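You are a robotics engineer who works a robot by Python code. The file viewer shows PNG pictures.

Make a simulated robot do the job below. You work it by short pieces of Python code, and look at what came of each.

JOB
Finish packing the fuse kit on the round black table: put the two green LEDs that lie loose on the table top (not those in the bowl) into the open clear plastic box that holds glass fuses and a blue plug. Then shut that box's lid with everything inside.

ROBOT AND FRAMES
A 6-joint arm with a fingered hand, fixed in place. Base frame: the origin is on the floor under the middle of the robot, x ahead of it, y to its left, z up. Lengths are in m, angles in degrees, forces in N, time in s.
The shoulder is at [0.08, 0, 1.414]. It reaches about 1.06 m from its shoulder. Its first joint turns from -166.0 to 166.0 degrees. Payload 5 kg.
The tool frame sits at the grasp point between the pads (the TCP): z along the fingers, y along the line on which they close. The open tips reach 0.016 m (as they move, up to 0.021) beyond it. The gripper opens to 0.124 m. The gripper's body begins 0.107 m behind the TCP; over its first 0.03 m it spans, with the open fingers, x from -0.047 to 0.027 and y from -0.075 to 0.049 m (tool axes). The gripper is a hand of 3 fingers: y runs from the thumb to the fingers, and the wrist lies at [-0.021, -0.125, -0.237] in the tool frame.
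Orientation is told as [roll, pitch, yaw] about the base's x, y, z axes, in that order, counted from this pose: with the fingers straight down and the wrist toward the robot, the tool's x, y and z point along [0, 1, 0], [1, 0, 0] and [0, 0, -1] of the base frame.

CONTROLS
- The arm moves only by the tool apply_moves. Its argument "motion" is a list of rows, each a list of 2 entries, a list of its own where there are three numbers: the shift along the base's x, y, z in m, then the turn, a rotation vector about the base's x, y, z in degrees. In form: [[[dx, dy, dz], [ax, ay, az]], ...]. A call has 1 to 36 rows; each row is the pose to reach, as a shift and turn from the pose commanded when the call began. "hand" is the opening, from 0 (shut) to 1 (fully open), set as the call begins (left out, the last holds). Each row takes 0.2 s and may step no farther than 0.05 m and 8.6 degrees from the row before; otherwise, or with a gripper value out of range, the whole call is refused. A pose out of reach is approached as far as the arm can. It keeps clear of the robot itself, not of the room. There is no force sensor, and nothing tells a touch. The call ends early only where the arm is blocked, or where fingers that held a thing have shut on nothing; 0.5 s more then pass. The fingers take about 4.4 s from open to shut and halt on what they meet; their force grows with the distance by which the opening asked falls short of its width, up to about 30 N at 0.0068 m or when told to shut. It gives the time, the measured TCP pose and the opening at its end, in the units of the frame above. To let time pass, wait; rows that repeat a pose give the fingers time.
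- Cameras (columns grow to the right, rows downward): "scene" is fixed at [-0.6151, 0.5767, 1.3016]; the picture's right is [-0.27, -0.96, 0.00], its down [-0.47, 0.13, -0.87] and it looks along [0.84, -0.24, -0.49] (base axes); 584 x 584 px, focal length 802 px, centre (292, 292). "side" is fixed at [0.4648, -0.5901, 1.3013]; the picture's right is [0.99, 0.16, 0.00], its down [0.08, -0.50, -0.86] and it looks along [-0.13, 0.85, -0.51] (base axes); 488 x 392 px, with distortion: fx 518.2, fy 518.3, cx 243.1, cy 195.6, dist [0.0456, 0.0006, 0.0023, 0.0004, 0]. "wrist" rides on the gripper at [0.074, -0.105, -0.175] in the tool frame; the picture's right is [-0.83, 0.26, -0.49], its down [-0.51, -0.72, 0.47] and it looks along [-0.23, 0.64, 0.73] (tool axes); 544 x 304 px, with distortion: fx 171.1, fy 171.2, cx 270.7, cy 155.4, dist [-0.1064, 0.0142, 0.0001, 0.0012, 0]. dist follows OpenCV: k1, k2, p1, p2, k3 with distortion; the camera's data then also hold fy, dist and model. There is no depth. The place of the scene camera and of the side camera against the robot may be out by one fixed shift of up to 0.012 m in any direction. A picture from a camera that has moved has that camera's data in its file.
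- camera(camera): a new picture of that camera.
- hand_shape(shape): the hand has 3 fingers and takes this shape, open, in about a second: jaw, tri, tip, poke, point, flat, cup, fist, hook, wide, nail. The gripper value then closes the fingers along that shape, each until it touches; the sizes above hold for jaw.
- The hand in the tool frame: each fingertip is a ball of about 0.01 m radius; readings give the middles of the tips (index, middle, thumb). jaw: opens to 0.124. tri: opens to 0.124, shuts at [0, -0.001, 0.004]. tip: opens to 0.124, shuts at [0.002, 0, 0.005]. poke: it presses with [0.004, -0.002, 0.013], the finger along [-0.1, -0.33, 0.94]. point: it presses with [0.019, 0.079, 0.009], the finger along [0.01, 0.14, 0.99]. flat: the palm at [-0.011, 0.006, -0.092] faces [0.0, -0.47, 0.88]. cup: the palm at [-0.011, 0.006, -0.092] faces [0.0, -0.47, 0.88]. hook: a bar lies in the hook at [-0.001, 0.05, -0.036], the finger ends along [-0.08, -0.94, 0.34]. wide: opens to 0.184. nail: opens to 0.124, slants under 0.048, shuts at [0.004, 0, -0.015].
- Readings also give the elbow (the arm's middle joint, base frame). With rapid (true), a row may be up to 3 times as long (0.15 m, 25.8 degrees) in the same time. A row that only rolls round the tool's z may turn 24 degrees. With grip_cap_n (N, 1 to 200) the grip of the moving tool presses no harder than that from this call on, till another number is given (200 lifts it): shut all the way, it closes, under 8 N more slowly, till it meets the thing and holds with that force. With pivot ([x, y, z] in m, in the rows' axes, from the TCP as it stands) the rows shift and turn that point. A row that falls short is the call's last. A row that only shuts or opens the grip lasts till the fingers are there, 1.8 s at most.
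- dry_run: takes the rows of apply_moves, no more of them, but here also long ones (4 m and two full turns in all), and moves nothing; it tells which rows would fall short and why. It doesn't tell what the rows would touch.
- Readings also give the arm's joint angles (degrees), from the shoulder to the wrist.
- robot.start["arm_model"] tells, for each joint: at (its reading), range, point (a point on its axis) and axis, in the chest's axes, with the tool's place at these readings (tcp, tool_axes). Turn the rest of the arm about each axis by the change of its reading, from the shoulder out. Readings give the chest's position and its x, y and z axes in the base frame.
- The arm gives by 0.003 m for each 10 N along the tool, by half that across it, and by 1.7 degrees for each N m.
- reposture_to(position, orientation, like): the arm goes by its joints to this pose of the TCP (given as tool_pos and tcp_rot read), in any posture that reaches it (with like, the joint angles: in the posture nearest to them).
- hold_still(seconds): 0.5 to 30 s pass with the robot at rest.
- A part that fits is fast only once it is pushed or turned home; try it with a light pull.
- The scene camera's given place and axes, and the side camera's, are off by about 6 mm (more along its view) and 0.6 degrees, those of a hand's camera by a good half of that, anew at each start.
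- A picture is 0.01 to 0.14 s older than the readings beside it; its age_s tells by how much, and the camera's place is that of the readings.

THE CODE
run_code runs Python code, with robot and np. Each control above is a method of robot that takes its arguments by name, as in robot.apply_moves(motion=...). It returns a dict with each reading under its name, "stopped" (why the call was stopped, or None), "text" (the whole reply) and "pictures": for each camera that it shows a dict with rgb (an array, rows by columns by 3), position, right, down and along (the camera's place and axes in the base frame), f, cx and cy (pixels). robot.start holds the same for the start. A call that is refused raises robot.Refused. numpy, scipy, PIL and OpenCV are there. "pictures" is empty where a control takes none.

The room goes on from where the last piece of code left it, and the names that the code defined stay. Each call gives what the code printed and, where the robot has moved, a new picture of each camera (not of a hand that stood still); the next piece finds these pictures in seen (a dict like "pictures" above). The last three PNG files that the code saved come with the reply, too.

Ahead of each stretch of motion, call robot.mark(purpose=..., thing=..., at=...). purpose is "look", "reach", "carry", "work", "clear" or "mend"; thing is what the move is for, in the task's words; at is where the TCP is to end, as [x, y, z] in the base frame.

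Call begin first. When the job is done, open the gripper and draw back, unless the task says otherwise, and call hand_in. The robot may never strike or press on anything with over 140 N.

Request:
begin()

```text
The code runs in /workdir/runs/start0.
clock: 0.0
tool_pos: [0.1225, 0.524, 0.8037]
tcp_rot: [0.0, 0.0, 0.0]
gripper_width: 0.1237
shape: jaw
fingertips: [[0.0086, 0.0712, 0.0042], [-0.0169, 0.0724, 0.0055], [0.0001, -0.072, 0.0015]]
joint angles: [-99.3, 14.1, 0.0, 85.2, -37.6, -103.0, 91.8]
elbow: [0.0587, 0.1397, 1.0244]
chest position: [-0.0001, 0.0012, 1.4136]
chest axes: [[1.0, 0.0, 0.0], [0.0, 1.0, -0.0001], [0.0, 0.0001, 1.0]]
at 0 s; pictures: scene, wrist, side
```

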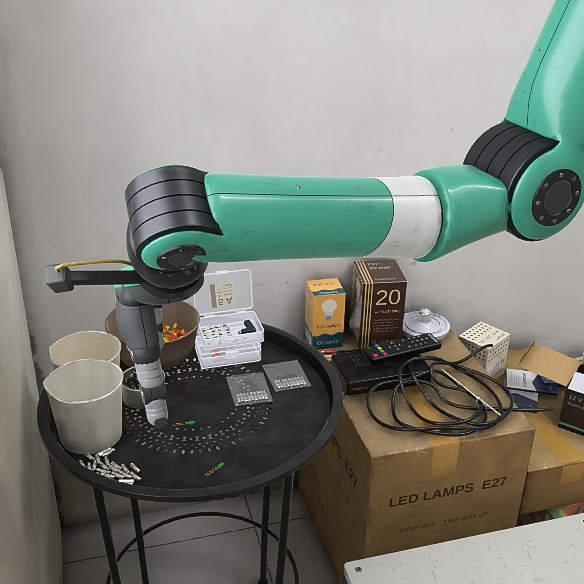

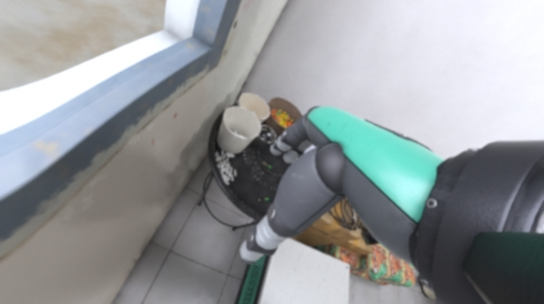

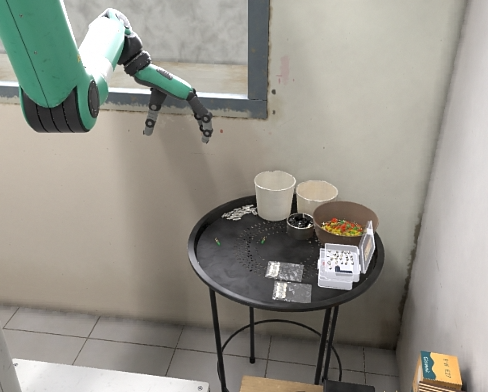

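```python
from PIL import Image
import cv2
S=robot.start
print(S.keys())
print(S['arm_model'])
for k,p in S['pictures'].items():
    print(k,{a:(b if a!='rgb' else b.shape) for a,b in p.items()})
def crop(p,box,s,name):
    im=Image.fromarray(p['rgb'] if isinstance(p,dict) else p).crop(box)
    im=im.resize((im.width*s,im.height*s),Image.BICUBIC); im.save(name)
crop(S['pictures']['scene'],(130,250,350,500),5,'a.png')
crop(S['pictures']['side'],(180,160,400,320),5,'b.png')
crop(S['pictures']['wrist'],(190,80,340,240),6,'c.png')
```

```text
dict_keys(['stopped', 'text', 'clock', 'tool_pos', 'tcp_rot', 'gripper_width', 'shape', 'fingertips', 'joint angles', 'elbow', 'chest position', 'chest axes', 'pictures', 'arm_model'])
{'at': [-99.34, 14.09, 0.0, 85.22, -37.56, -103.04, 91.8], 'range': [[-164.0, 164.0], [-66.0, 124.0], [0.0, 0.0], [2.0, 147.0], [-164.0, 164.0], [-115.0, 55.0], [-172.0, 172.0]], 'point': [[0.0801, -0.0001, 0.1069], [0.08, -0.0001, 0.0002], [0.0751, 0.0298, -0.1206], [0.0574, 0.1375, -0.3927], [0.0375, 0.2585, -0.4127], [-0.0026, 0.5022, -0.3722], [0.0395, 0.5022, -0.4281]], 'axis': [[0.0, 0.0001, -1.0], [0.9867, 0.1623, 0.0], [0.0, 0.0, 0.0], [0.9867, 0.1623, 0.0], [-0.1602, 0.9737, 0.1618], [0.7983, 0.0314, 0.6015], [0.6018, 0.0, -0.7987]], 'slides': [False, False, False, False, False, False, False], 'tcp': [0.1222, 0.5236, -0.6097], 'tool_axes': [[0.0001, 1.0, 0.0], [1.0, -0.0001, 0.0], [0.0, 0.0, -1.0]]}
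scene {'position': array([-0.6151,  0.5767,  1.3016]), 'right': array([-0.2702, -0.9628,  0.    ]), 'down': array([-0.4709,  0.1321, -0.8722]), 'along': array([ 0.8398, -0.2357, -0.4891]), 'f': 802.3, 'cx': 292.0, 'cy': 292.0, 'age_s': 0.05, 'rgb': (584, 584, 3)}
wrist {'position': array([0.0168, 0.5977, 0.9797]), 'right': array([ 0.2609, -0.8302,  0.4927]), 'down': array([-0.7214, -0.5069, -0.472 ]), 'along': array([ 0.6416, -0.2323, -0.7311]), 'f': 171.1, 'cx': 270.7, 'cy': 155.4, 'fy': 171.2, 'dist': array([-1.064e-01,  1.420e-02,  1.000e-04,  1.200e-03,  0.000e+00]), 'model': 'radial', 'age_s': 0.021, 'rgb': (304, 544, 3)}
side {'position': array([ 0.4648, -0.5901,  1.3013]), 'right': array([0.9877, 0.1564, 0.    ]), 'down': array([ 0.0795, -0.502 , -0.8612]), 'along': array([-0.1346,  0.8506, -0.5083]), 'f': 518.2, 'cx': 243.1, 'cy': 195.6, 'fy': 518.3, 'dist': array([0.0456, 0.0006, 0.0023, 0.0004, 0.    ]), 'model': 'radial', 'age_s': 0.058, 'rgb': (392, 488, 3)}
at 0 s; pictures: a.png, b.png, c.png
```

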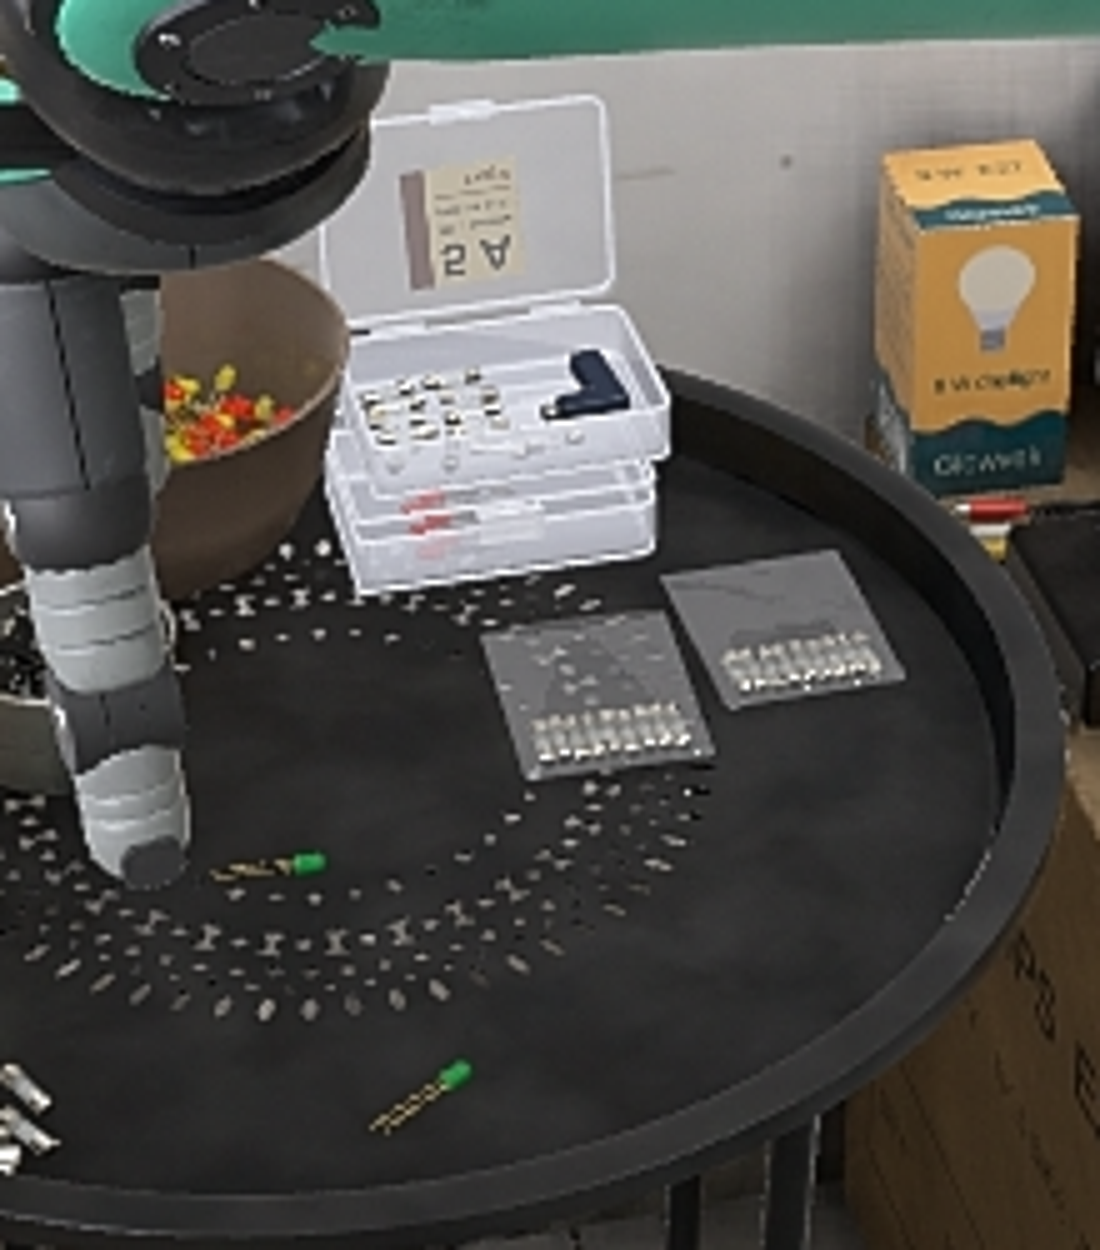

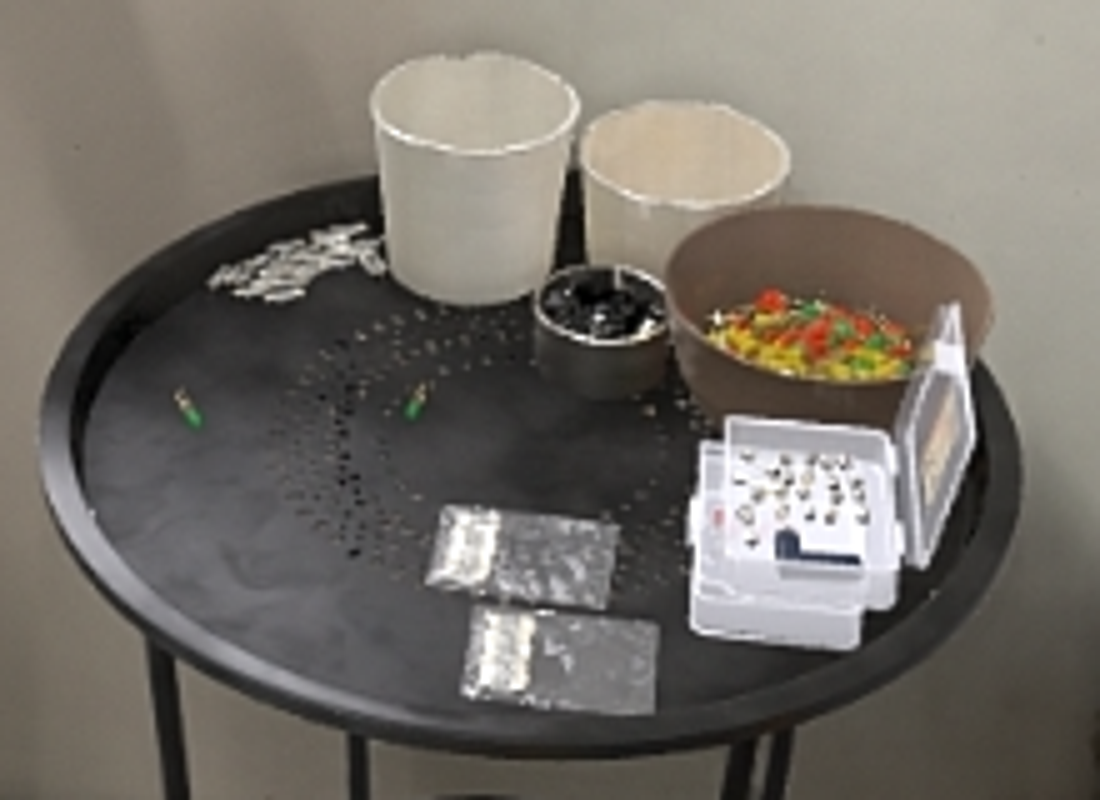

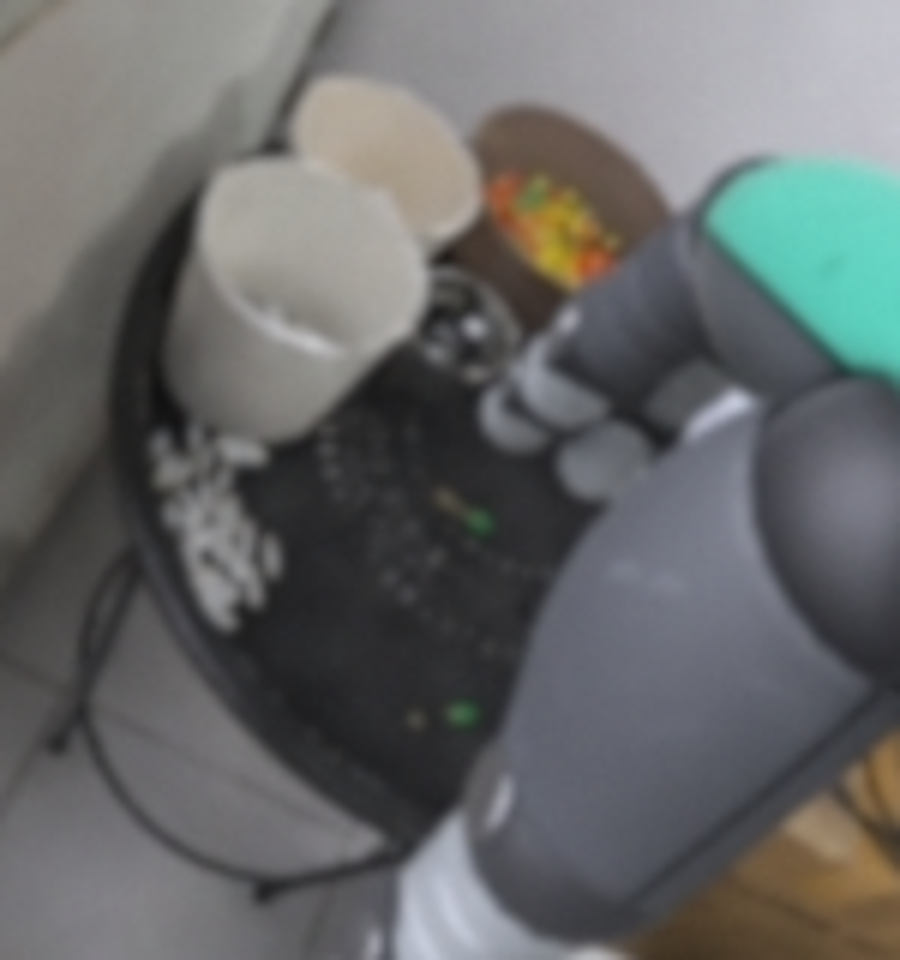

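```python
from scipy.spatial.transform import Rotation as Rot
def Kd(p):
    K=np.array([[p['f'],0,p['cx']],[0,p.get('fy',p['f']),p['cy']],[0,0,1.]])
    return K,np.array(p.get('dist',np.zeros(5)),float)
def Rc(p):
    M=np.array([p['right'],p['down'],p['along']]).T
    u,s,vt=np.linalg.svd(M); return u@vt
def ray(p,uv):
    K,d=Kd(p)
    n=cv2.undistortPointsIter(np.array([[uv]],float),K,d,None,None,(3,100,1e-10))[0,0]
    v=Rc(p)@np.array([n[0],n[1],1]); return np.array(p['position']),v/np.linalg.norm(v)
def proj(p,X):
    K,d=Kd(p); X=np.atleast_2d(X).astype(float)
    c=(X-p['position'])@Rc(p)
    return cv2.projectPoints(c,np.zeros(3),np.zeros(3),K,d)[0][:,0]
def tri(*obs):
    A=np.zeros((3,3));b=np.zeros(3);rs=[]
    for p,uv in obs:
        o,v=ray(p,uv);M=np.eye(3)-np.outer(v,v);A+=M;b+=M@o;rs.append((o,M))
    X=np.linalg.solve(A,b)
    return X.round(4),[round(float(np.linalg.norm(M@(X-o))),4) for o,M in rs]
def onz(p,uv,z):
    o,v=ray(p,uv);return o+v*(z-o[2])/v[2]
def avg(cam,n=8):
    ps=[robot.camera(camera=cam)['pictures'][cam] for i in range(n)]
    p=dict(ps[-1]);p['rgb']=np.mean([q['rgb'].astype(float) for q in ps],0).round().astype(np.uint8)
    p['sd']=np.std([q['rgb'].astype(float) for q in ps],0).mean()
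    return p
P0={c:avg(c,6) for c in ['scene','side','wrist']}
print([P0[c]['sd'] for c in P0])
from PIL import ImageDraw
def crop(p,box,s,name,pts=None,gain=1.0,grid=10):
    a=p['rgb'] if isinstance(p,dict) else p
    if gain!=1: a=(255*(a/255.)**(1/gain)).astype(np.uint8)
    im=Image.fromarray(a).crop(box)
    im=im.resize((im.width*s,im.height*s),Image.BICUBIC)
    d=ImageDraw.Draw(im)
    for x in range(box[0],box[2]):
        if x%grid==0:
            X=(x-box[0]+.5)*s; d.line([X,0,X,8],fill=(255,0,0)); d.text((X+2,8),str(x),fill=(255,0,0))
    for y in range(box[1],box[3]):
        if y%grid==0:
            Y=(y-box[1]+.5)*s; d.line([0,Y,8,Y],fill=(255,0,0)); d.text((10,Y-4),str(y),fill=(255,0,0))
    if pts is not None:
        for u,v in pts:
            X=(u-box[0]+.5)*s;Y=(v-box[1]+.5)*s
            d.line([X-5,Y,X+5,Y],fill=(255,0,255));d.line([X,Y-5,X,Y+5],fill=(255,0,255))
    im.save(name)
def green(p,box):
    a=p['rgb'][box[1]:box[3],box[0]:box[2]].astype(float)
    g=np.clip(a[...,1]-np.maximum(a[...,0],a[...,2])-12,0,None)
    yy,xx=np.mgrid[box[1]:box[3],box[0]:box[2]]
    return np.array([(g*xx).sum()/g.sum(),(g*yy).sum()/g.sum()])
sc,sd,wr=P0['scene'],P0['side'],P0['wrist']
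A=[green(sc,(210,455,230,475)),green(sd,(212,236,226,250)),green(wr,(260,193,273,205))]
B=[green(sc,(182,415,200,430)),green(sd,(256,236,270,250)),green(wr,(264,160,276,172))]
print(A,B)
for o in (A,B):
    print(tri((sc,o[0]),(sd,o[1])),tri((sc,o[0]),(sd,o[1]),(wr,o[2])))
R0=np.array([[0,1,0],[1,0,0],[0,0,-1.]]).T
def Rtool(rpy): return Rot.from_euler('xyz',rpy,degrees=True).as_matrix()@R0
def tips(r): return np.array(r['tool_pos'])+np.array(r['fingertips'])@Rtool(r['tcp_rot']).T
T=tips(S);print(T)
crop(sc,(185,260,275,380),10,'a.png')
crop(sd,(305,210,390,300),12,'b.png')
crop(sd,(130,80,230,155),10,'c.png',proj(sd,T))
```

```text
[np.float64(0.6627031360350588), np.float64(0.6993680619957215), np.float64(2.464640044828921)]
[array([220.71010101, 464.44646465]), array([218.2712766 , 243.19680851]), array([266.87826087, 198.52173913])] [array([191.18867925, 422.08280922]), array([262.12244898, 241.46258503]), array([269.52      , 166.54666667])]
(array([0.2395, 0.44  , 0.5429]), [0.0005, 0.0005]) (array([0.2404, 0.4338, 0.5473]), [0.0075, 0.0003, 0.0075])
(array([0.3459, 0.4644, 0.542 ]), [0.0003, 0.0003]) (array([0.3468, 0.4583, 0.5468]), [0.0076, 0.0, 0.0076])
[[0.1937 0.5326 0.7995]
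 [0.1949 0.5071 0.7982]
 [0.0505 0.5241 0.8022]]
at 0 s; pictures: a.png, b.png, c.png
```

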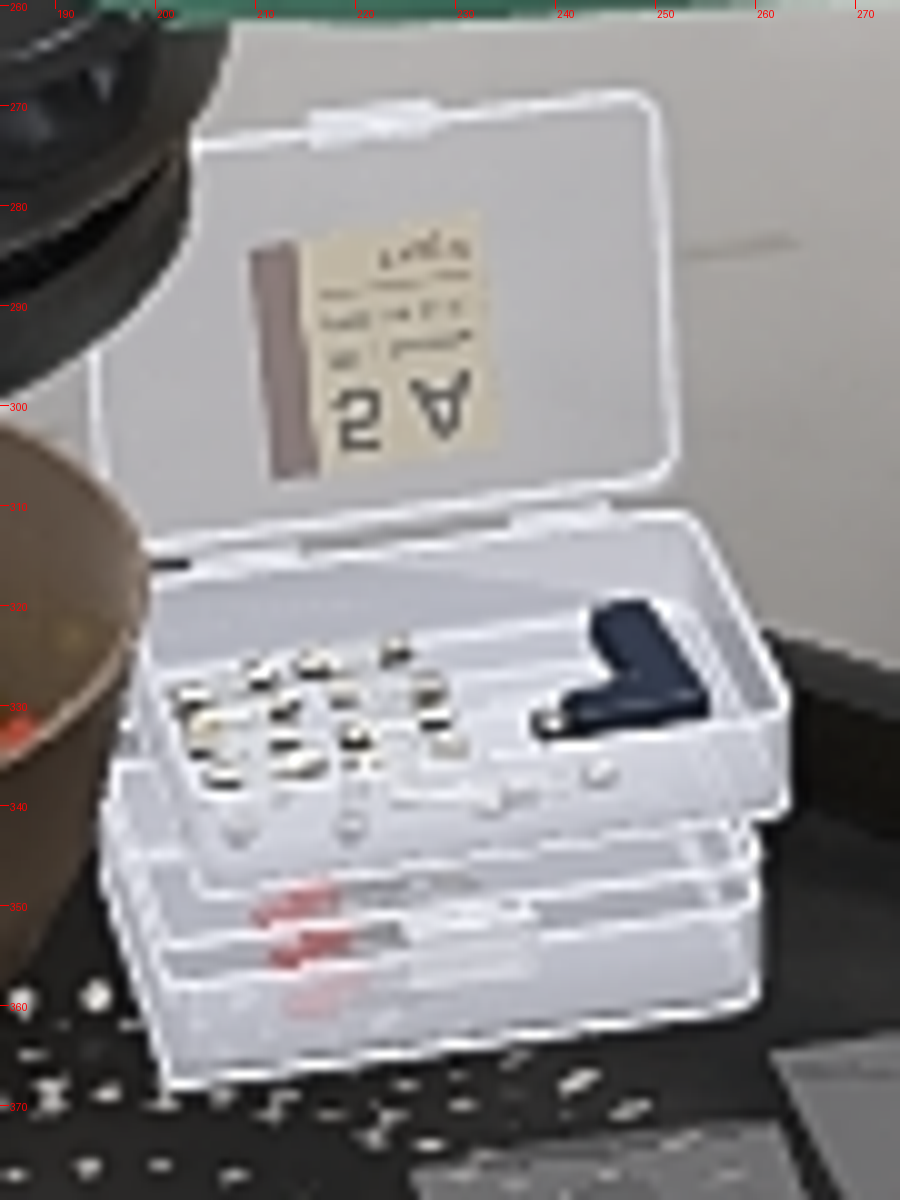

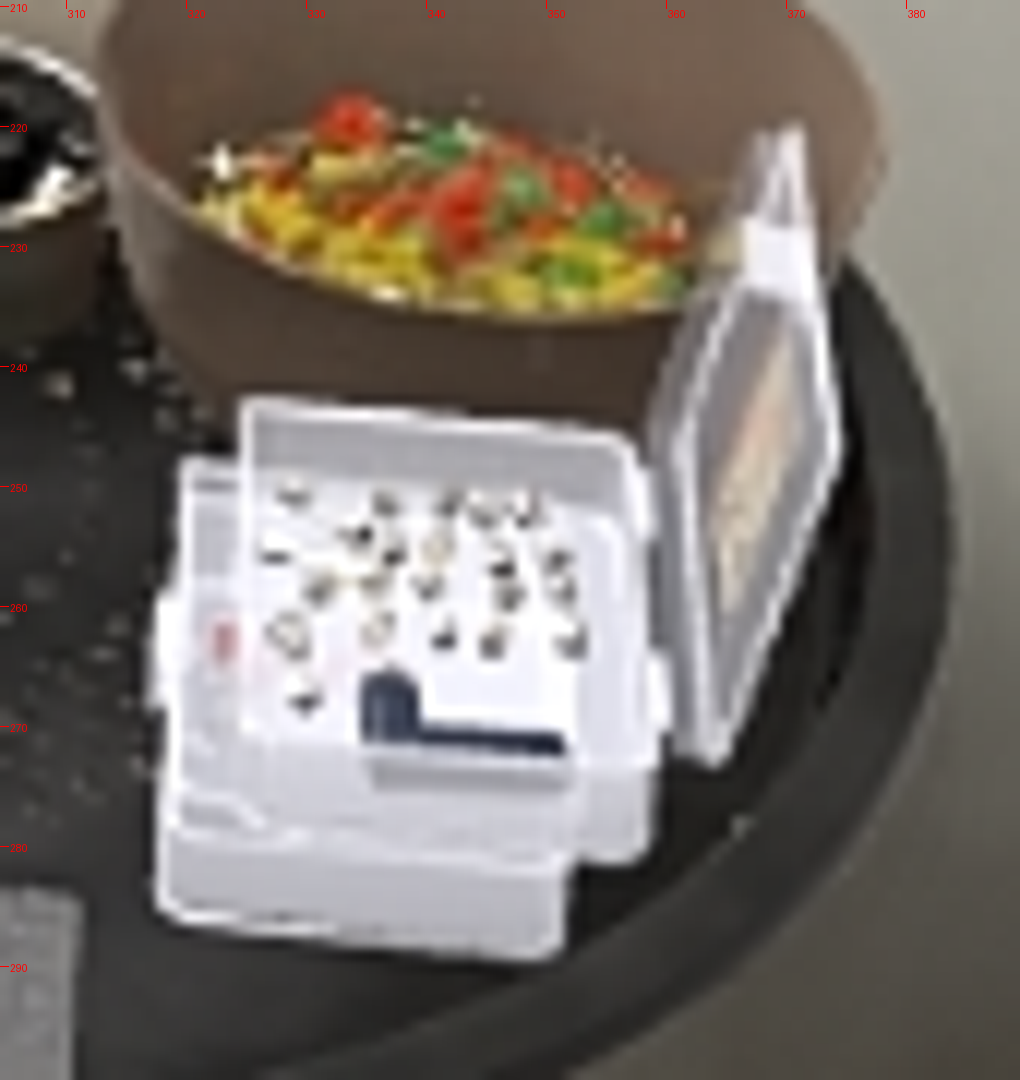

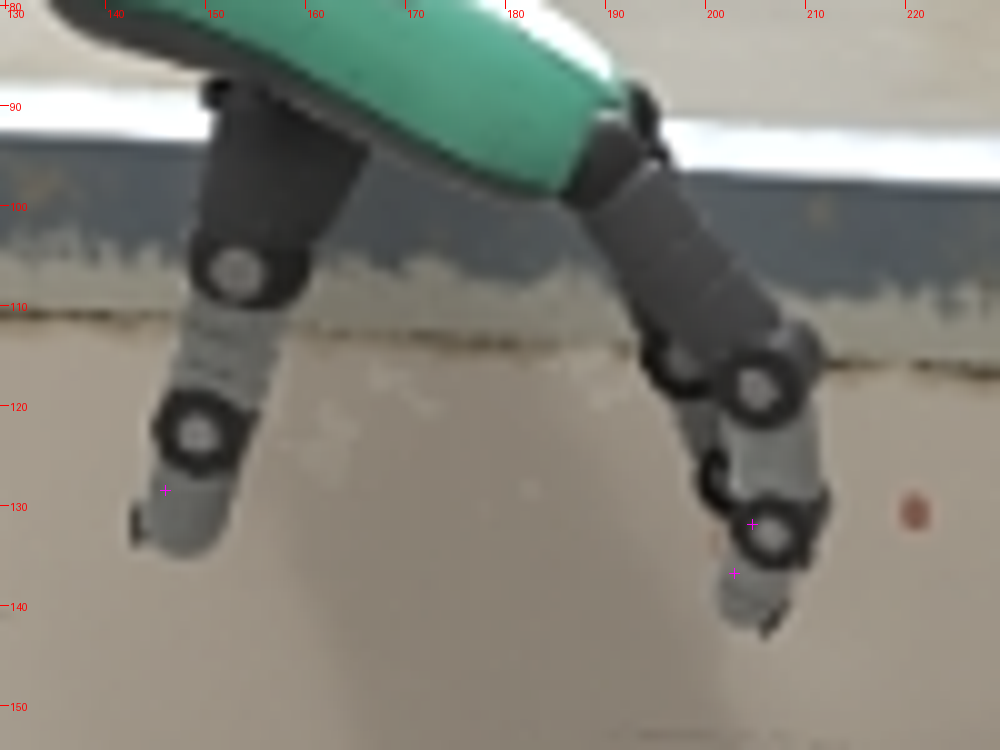

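```python
print(proj(sd,T),proj(sc,T),proj(wr,T))
crop(sc,(115,340,205,440),10,'a.png',proj(sc,T))
crop(wr,(220,120,340,280),7,'b.png',proj(wr,np.vstack([T,[0.2395, 0.44  , 0.5429],[0.3459, 0.4644, 0.542 ]])))
crop(sc,(165,410,235,485),14,'c.png')
print(tri((sc,(263.5,330)),(sd,(324.3,271.5))))
print(tri((sc,(254,310.5)),(sd,(359,273.5))))
print(tri((sc,(202.5,337.5)),(sd,(325,243))))
print(tri((sc,(260.5,360)),(sd,(317.5,286))))
print(tri((sc,(249.5,268.5)),(sd,(374,246))))
print(tri((sc,(222,272)),(sd,(369,231))))
```

```text
[[204.75101061 131.97677955]
 [202.90344056 136.80682227]
 [146.09246442 128.57353609]] [[140.93273638 335.96813207]
 [162.77498539 333.22818412]
 [164.89619677 405.32620417]] [[278.19735939 149.11563145]
 [291.26802062 157.38641008]
 [253.55195897 250.32275716]]
(array([0.5   , 0.3136, 0.5866]), [0.0001, 0.0001])
(array([0.5719, 0.3148, 0.5866]), [0.0031, 0.0031])
(array([0.4994, 0.4168, 0.5894]), [0.0004, 0.0004])
(array([0.4882, 0.3231, 0.5359]), [0.0007, 0.0007])
(array([0.594 , 0.3163, 0.6599]), [0.004, 0.004])
(array([0.5863, 0.3658, 0.6635]), [0.0035, 0.0035])
at 0 s; pictures: a.png, b.png, c.png
```

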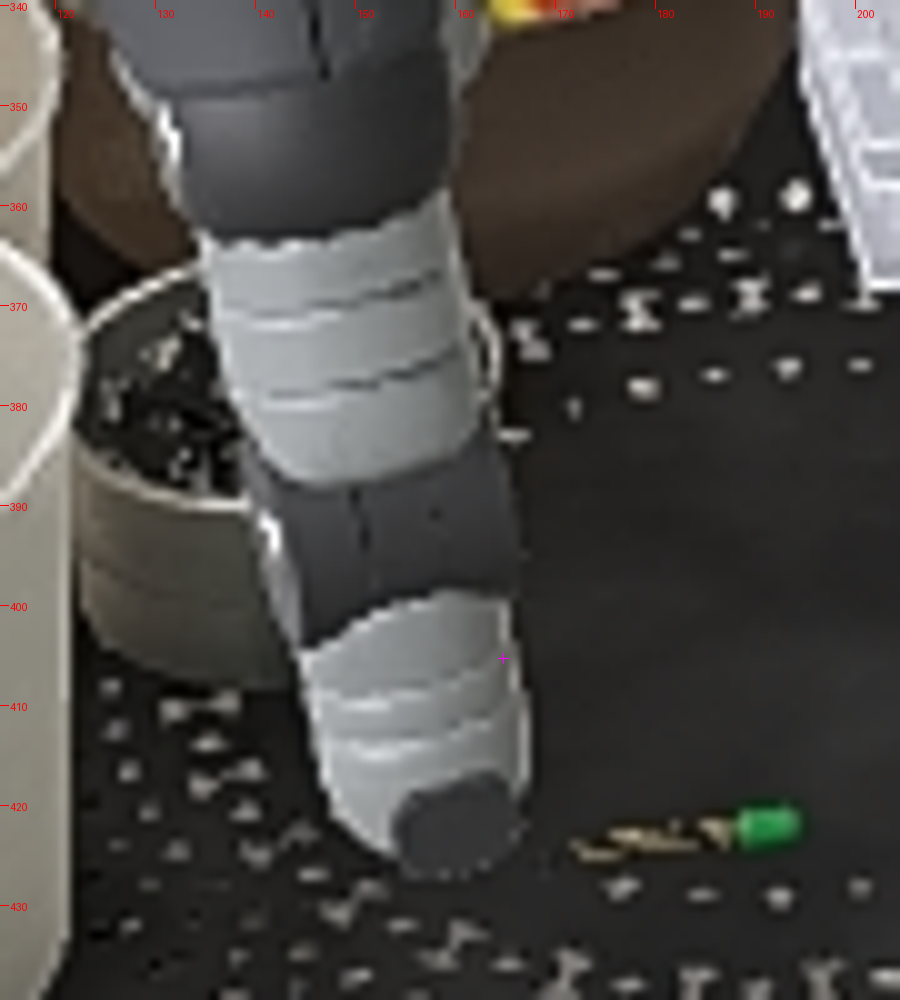

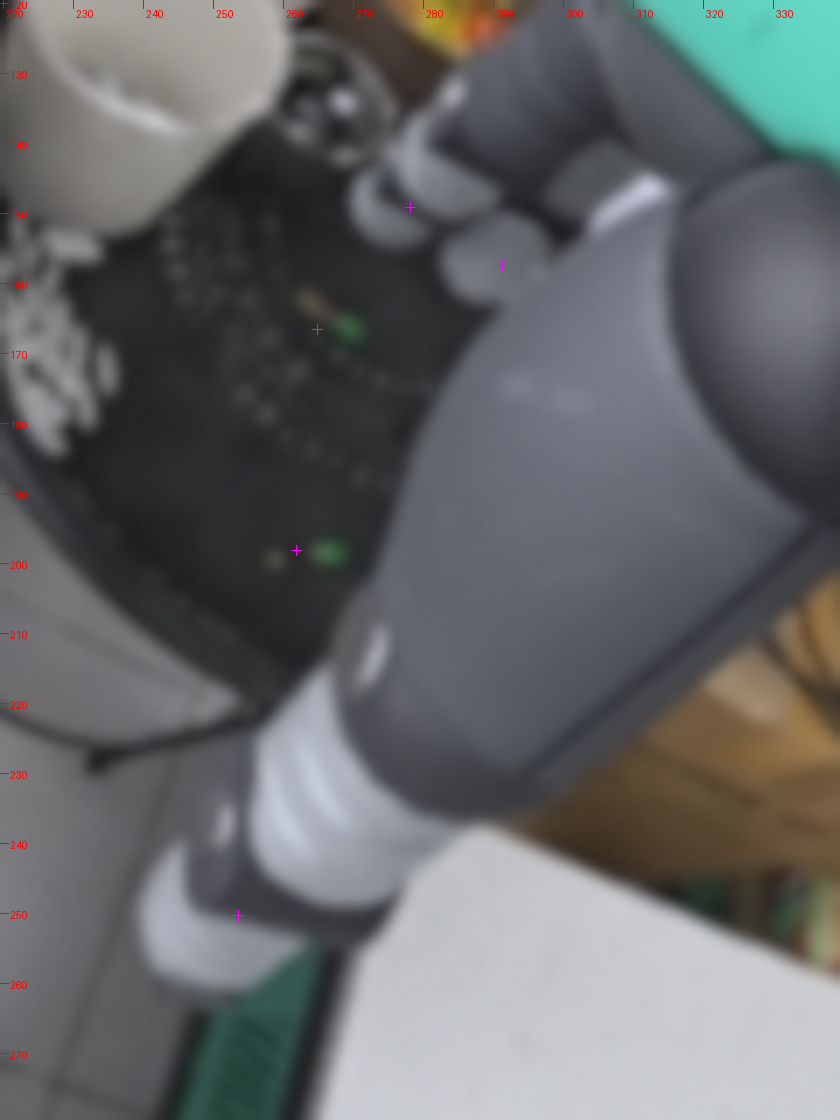

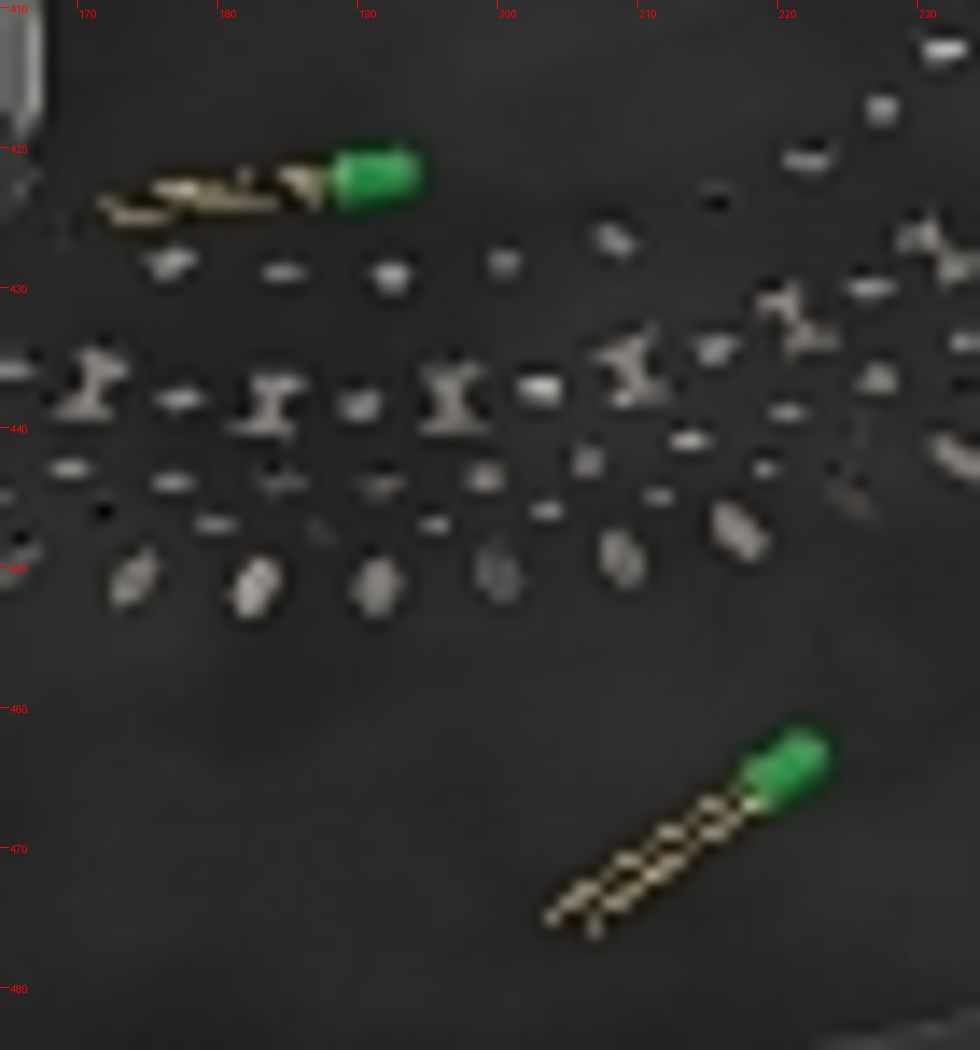

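```python
from scipy.optimize import least_squares
def corr(p,d):
    q=dict(p);R=Rc(p)
    q['position']=np.array(p['position'])+R@d[:3]
    R2=R@Rot.from_rotvec(d[3:6]).as_matrix()
    q['right'],q['down'],q['along']=R2.T
    return q
CAMS=['scene','side','wrist']
OBS=[]  # (cam, pic, point(name or xyz), uv, sigma)
def ob(cam,p,pt,uv,s=0.7): OBS.append((cam,{k:v for k,v in p.items() if k!='rgb'},pt,np.array(uv,float),s))
INIT={'A':[.24,.43,.54],'B':[.346,.46,.54]}
EXTRA=[]
def solve(verbose=True):
    global CAL,PT,SH
    names=list(INIT)
    def un(x):
        return {c:x[6*i:6*i+6] for i,c in enumerate(CAMS)},x[18:21],{n:x[21+3*i:24+3*i] for i,n in enumerate(names)}
    def res(x,show=False):
        cal,sh,pt=un(x);r=[]
        for c in CAMS:
            k=.6 if c=='wrist' else 1
            r+=list(cal[c]/(k*np.array([.004,.004,.007,.007,.007,.007])))
        r+=list(sh/.005)
        for c,p,P,uv,s in OBS:
            q=corr(p,cal[c])
            if c!='wrist': q['position']=q['position']+sh
            if isinstance(P,str): X=pt[P]
            elif isinstance(P,tuple): X=P[1]+P[2]@pt[P[0]]
            else: X=P
            e=proj(q,X)[0]-uv
            if show: print(c,P if isinstance(P,str) else (P[0] if isinstance(P,tuple) else np.round(P,3)),e.round(1))
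            r+=list(e/s)
        for f in EXTRA: r+=list(f(pt))
        return np.array(r)
    x0=np.concatenate([np.zeros(21)]+[INIT[n] for n in names])
    o=least_squares(res,x0,x_scale=.005)
    CAL,SH,PT=un(o.x)
    sg=un(np.sqrt(np.diag(np.linalg.inv(o.jac.T@o.jac))))[2]
    if verbose: res(o.x,True)
    for c in CAMS: print(c,(CAL[c][:3]*1000).round(1),np.degrees(CAL[c][3:]).round(2))
    print('shift',SH.round(4),'cost',o.cost)
    for n in names: print(n,PT[n].round(4),(sg[n]*1000).round(1))
def C(cam,p):
    q=corr(p,CAL[cam])
    if cam!='wrist': q['position']=q['position']+SH
    return q
for n,o in (('A',A),('B',B)):
    for c,uv in zip(CAMS,o): ob(c,P0[c],n,uv,.5)
ob('scene',sc,T[2],(156.8,416.5),1.5)
ob('side',sd,T[2],(148,131.2),.7);ob('side',sd,T[1],(205,138.8),.7)
ob('wrist',wr,T[0],(275.3,149),1);ob('wrist',wr,T[1],(289.3,156.5),1);ob('wrist',wr,T[2],(250,251),1.5)
EXTRA.append(lambda pt:[(pt['A'][2]-pt['B'][2])/.0005])
solve()
csc,csd=C('scene',sc),C('side',sd)
z=PT['A'][2]
for n,uv in (('A',(205,475.8)),('B',(172,424.6))):
    e=onz(csc,uv,z-.002); h=PT[n]; d=e-h; print(n,e,np.linalg.norm(d),np.degrees(np.arctan2(d[1],d[0]))-90)
print('floor corner',onz(csd,(397,347),0),onz(csd,(0,303),0),onz(csd,(190,324),0))
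print('cup',tri((csc,(83,381)),(csd,(275,181))))
print('bowl',tri((csc,(152,322)),(csd,(346,218))))
```

```text
scene A [0.2 0.1]
side A [ 0.2 -0.2]
wrist A [-0.2  0. ]
scene B [-0.  -0.1]
side B [-0.  0.]
wrist B [-0.   0.1]
scene [0.05  0.524 0.802] [-0.8 -0.2]
side [0.05  0.524 0.802] [-0.  -0.3]
side [0.195 0.507 0.798] [-0.3  0.5]
wrist [0.194 0.533 0.8  ] [ 0.9 -0.3]
wrist [0.195 0.507 0.798] [0.1 0.5]
wrist [0.05  0.524 0.802] [ 0.5 -0.5]
scene [ 1.1 -2.2 -0.6] [ 0.44  0.46 -0.08]
side [-0.7 -0.4  1.5] [ 0.15 -0.12 -0.12]
wrist [2.9 0.3 1.4] [-0.06  0.04  0.03]
shift [-0.0003 -0.0012  0.0033] cost 4.359433534811743
A [0.2388 0.4277 0.5586] [1.6 1.5 2. ]
B [0.3438 0.4513 0.5586] [1.9 1.6 2.1]
A [0.2243366  0.45285656 0.55662802] 0.029091345520400803 29.89281662239742
B [0.34782718 0.47949946 0.55662802] 0.028541288312332325 -8.207071956577309
floor corner [0.76932097 0.71246918 0.        ] [-0.64087321  0.70153146  0.        ] [0.06866772 0.70236982 0.        ]
cup (array([0.3573, 0.5971, 0.6513]), [0.0002, 0.0002])
bowl (array([0.5396, 0.4805, 0.6267]), [0.0028, 0.0028])
at 0 s; pictures: none, as the robot has not moved
```

```python
CMD={'p':np.array(S['tool_pos']),'R':Rot.identity()}
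def E(rpy): return Rot.from_euler('xyz',rpy,degrees=True)
def rows_from(poses):
    return [[list(map(float,p-CMD['p'])),list(map(float,(R*CMD['R'].inv()).as_rotvec(degrees=True)))] for p,R in poses]
def line(p,rpy,n,ease=True):
    p=np.array(p,float);R=E(rpy);dv=(R*CMD['R'].inv()).as_rotvec();out=[]
    for i in range(1,n+1):
        t=i/n; s=t*t*(3-2*t) if ease else t
        out.append((CMD['p']+s*(p-CMD['p']),Rot.from_rotvec(dv*s)*CMD['R']))
    return out
def show(r): print({k:r[k] for k in ('stopped','clock','tool_pos','tcp_rot','gripper_width','fingertips','joint angles')})
def go(poses,**kw):
    global LAST
    r=robot.apply_moves(motion=rows_from(poses),**kw)
    CMD['p'],CMD['R']=poses[-1]
    LAST=r;show(r)
    if r['stopped']: print(r['text'])
    return r
def dry(poses): print(robot.dry_run(motion=rows_from(poses))['text'])
tgt=np.array([PT['A'][0],PT['A'][1],0.595])-Rtool([0,0,30])@np.array([.004,0,0])
print(tgt)
dry([(tgt,E([0,0,30])),(tgt-[0,0,.05],E([0,0,30])),(np.array([.53,.37,.65]),E([0,0,0])),(np.array([.53,.37,.58]),E([0,0,0])),(np.array([.344,.45,.55]),E([0,0,-8])),(np.array([.62,.37,.64]),E([0,0,0]))])
```

```text
[0.24080082 0.42423112 0.595     ]
every row is in reach
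fingertips at the last pose, as now bent (base frame): [[0.691, 0.379, 0.636], [0.692, 0.354, 0.635], [0.548, 0.37, 0.638]]
at 0 s; pictures: scene, wrist, side
```

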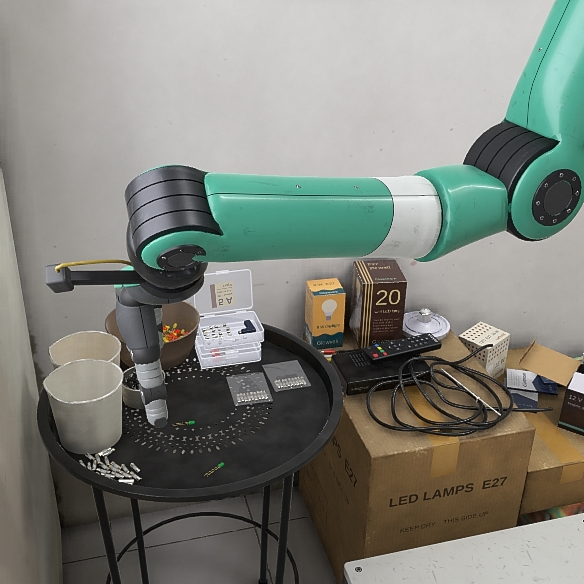

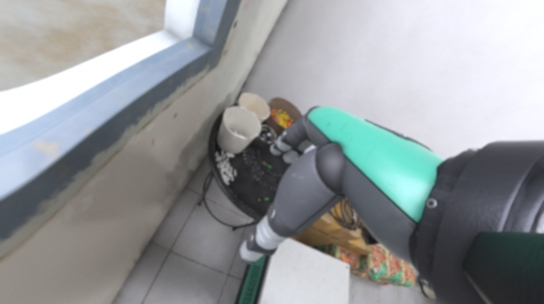

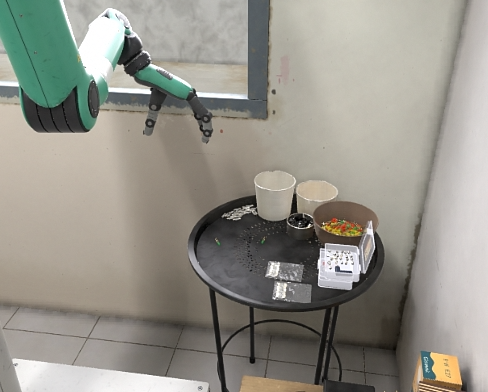

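```python
robot.mark(purpose='reach',thing='first loose green LED',at=[float(tgt[0]),float(tgt[1]),0.555])
r=robot.hand_shape(shape='nail');show(r)
r=go(line(tgt,[0,0,30],18),hand=0.016/0.124)
R1=r
P1={c:avg(c,6) for c in CAMS}
T1=tips(r);print(T1)
for c,n in zip(CAMS,'abc'):
    q=C(c,P1[c]);uv=proj(q,np.vstack([T1,PT['A']]));print(c,uv.round(1))
    m=uv[[0,2,3]].mean(0).astype(int)
    crop(P1[c],(m[0]-45,m[1]-55,m[0]+45,m[1]+40),10,n+'.png',uv,gain=1.3)
```

```text
{'stopped': None, 'clock': 0.9, 'tool_pos': [0.1224, 0.524, 0.8037], 'tcp_rot': [0.0, 0.0, 0.0], 'gripper_width': 0.1191, 'fingertips': [[0.0006, 0.0673, 0.0042], [-0.0128, -0.0042, -0.0508], [0.0001, -0.072, 0.0015]], 'joint angles': [-99.3, 14.1, 0.0, 85.2, -37.6, -103.1, 91.8]}
{'stopped': None, 'clock': 4.8, 'tool_pos': [0.2411, 0.4232, 0.594], 'tcp_rot': [-0.2, 0.1, 30.0], 'gripper_width': 0.0145, 'fingertips': [[0.0052, 0.0183, -0.0143], [-0.013, -0.0046, -0.0561], [0.0026, -0.0185, -0.0162]], 'joint angles': [-79.6, -2.9, 0.0, 72.6, -36.8, -50.2, 68.8]}
[[0.25434489 0.43690898 0.6082498 ]
 [0.2436032  0.40986033 0.65015298]
 [0.22377476 0.41626477 0.61022309]]
scene [[210.6 430.5]
 [230.6 407.3]
 [230.  440.6]
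 [220.9 464.5]]
side [[225.1 224.7]
 [218.1 215.6]
 [210.9 227.6]
 [218.5 243. ]]
wrist [[276.3 172.3]
 [307.1 182.1]
 [271.2 198.7]
 [255.  196.5]]
at 5 s; pictures: scene, wrist, side, a.png, b.png, c.png
```

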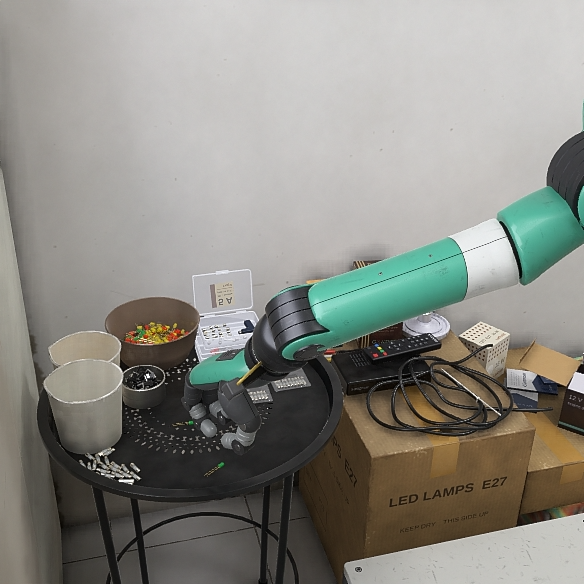

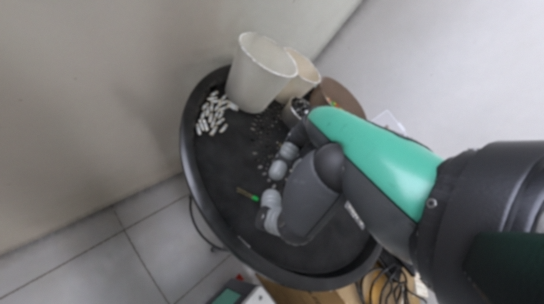

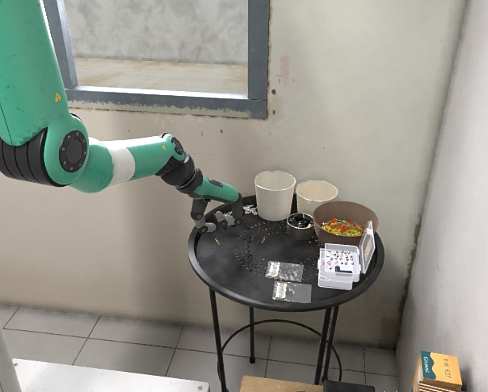

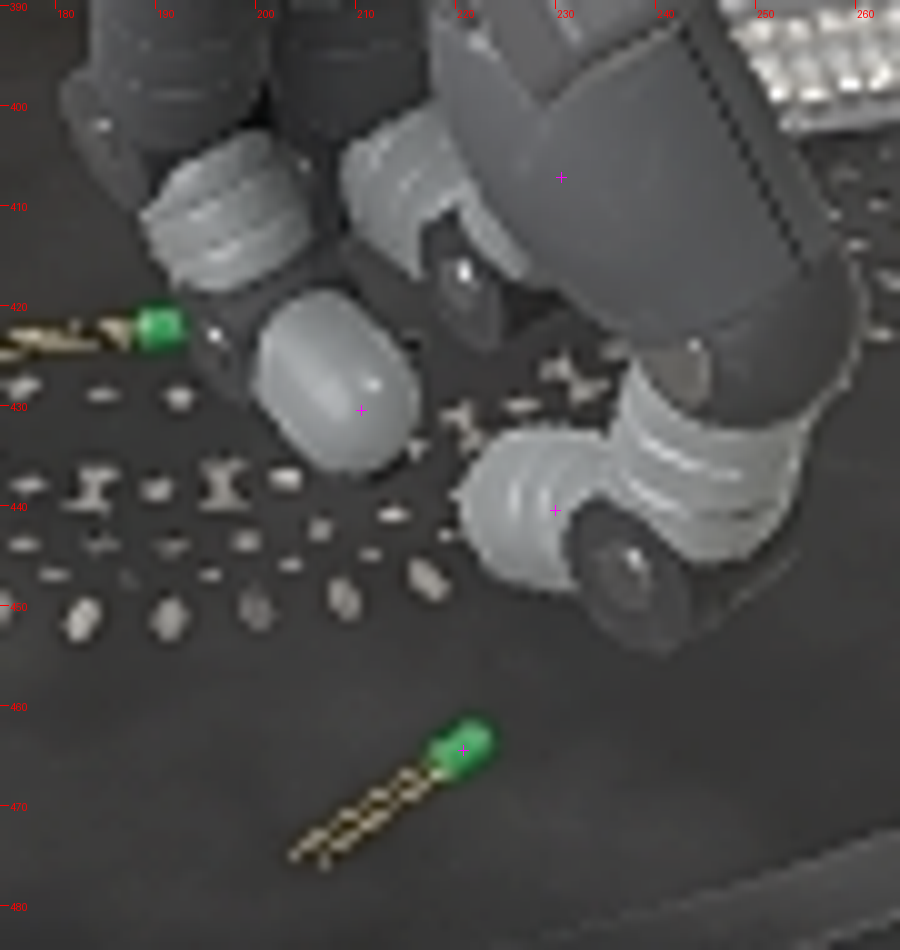

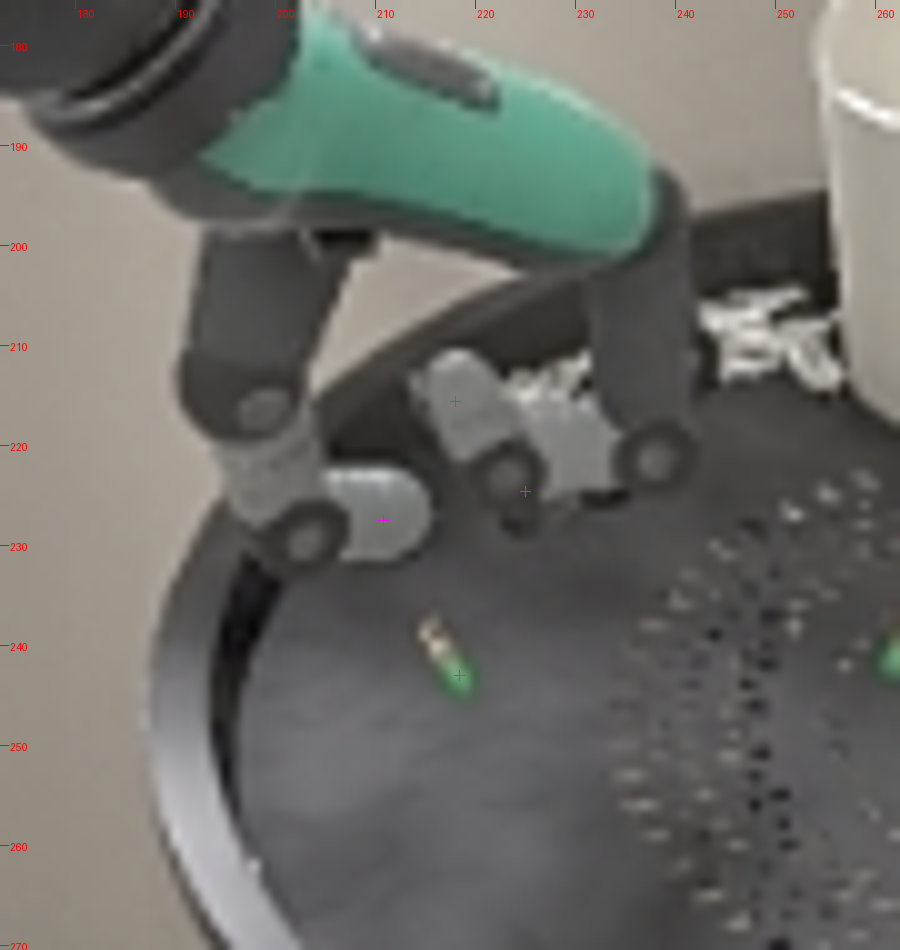

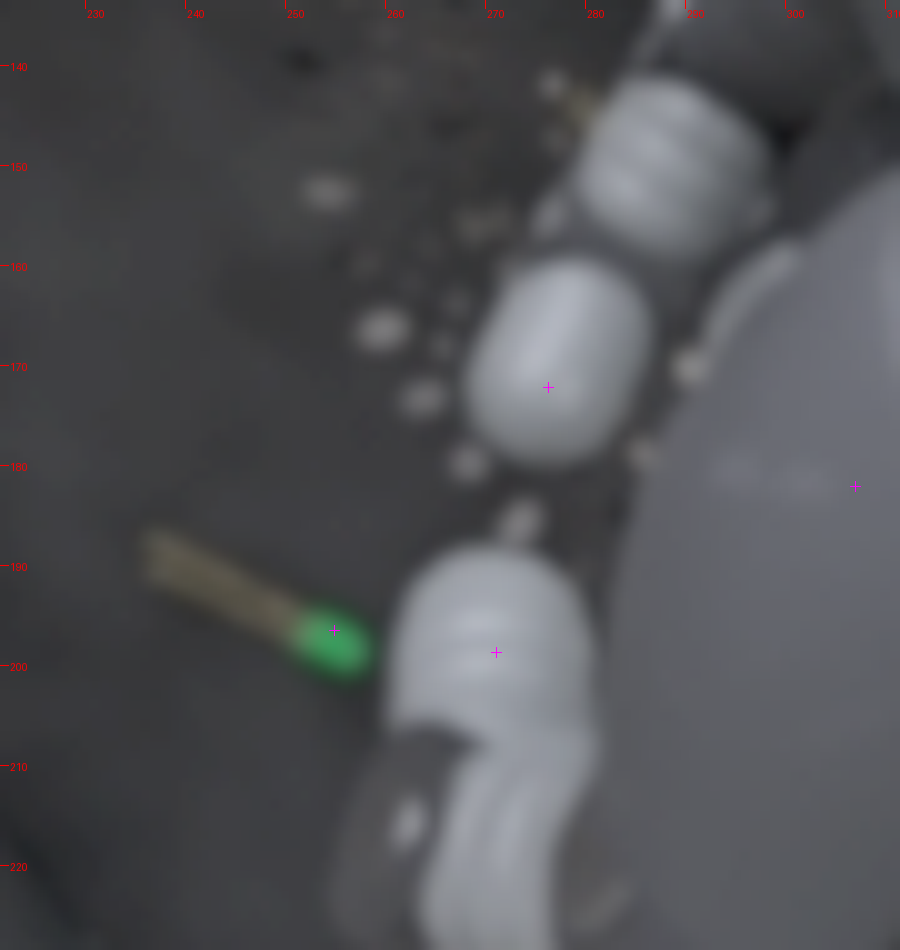

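```python
ob('scene',P1['scene'],T1[0],(209.5,429.6),.6);ob('scene',P1['scene'],T1[2],(228.6,440.2),.6)
ob('side',P1['side'],T1[2],(211,226.8),.5);ob('side',P1['side'],T1[1],(218.6,214.4),.6)
ob('wrist',P1['wrist'],T1[0],(276.2,172),.6);ob('wrist',P1['wrist'],T1[2],(270.7,197.8),.6)
ob('wrist',P1['wrist'],'A',green(P1['wrist'],(246,190,262,205)),.4)
solve()
crop(P1['scene'],(25,290,355,510),3,'a.png',gain=1.6,grid=20)
crop(sd,(180,165,395,320),5,'b.png',gain=1.6)
```

```text
scene A [0.3 0.2]
side A [ 0.2 -0.1]
wrist A [-0.1  0.2]
scene B [-0.1 -0.1]
side B [-0. -0.]
wrist B [-0.   0.2]
scene [0.05  0.524 0.802] [-1.6 -0.6]
side [0.05  0.524 0.802] [ 0.1 -0.5]
side [0.195 0.507 0.798] [-0.3  0.1]
wrist [0.194 0.533 0.8  ] [ 0.7 -0.6]
wrist [0.195 0.507 0.798] [-0.2  0.2]
wrist [0.05  0.524 0.802] [ 0.2 -1.1]
scene [0.254 0.437 0.608] [-0.1  0.3]
scene [0.224 0.416 0.61 ] [ 0.2 -0.3]
side [0.224 0.416 0.61 ] [ 0.1 -0. ]
side [0.244 0.41  0.65 ] [-0.3  0.5]
wrist [0.254 0.437 0.608] [-0.1 -0.1]
wrist [0.224 0.416 0.61 ] [0.2 0.5]
wrist A [ 0.  -0.2]
scene [ 0.2 -2.7 -3.1] [ 0.35  0.56 -0.16]
side [-0.7  0.3 -2.1] [ 0.06 -0.11  0.05]
wrist [3.2 0.4 1.1] [-0.15  0.07  0.01]
shift [-0.0004 -0.0018  0.0046] cost 7.130328600431248
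A [0.2384 0.4259 0.557 ] [0.9 0.6 1.1]
B [0.3438 0.4496 0.5569] [1.3 0.9 1.1]
at 5 s; pictures: a.png, b.png
```

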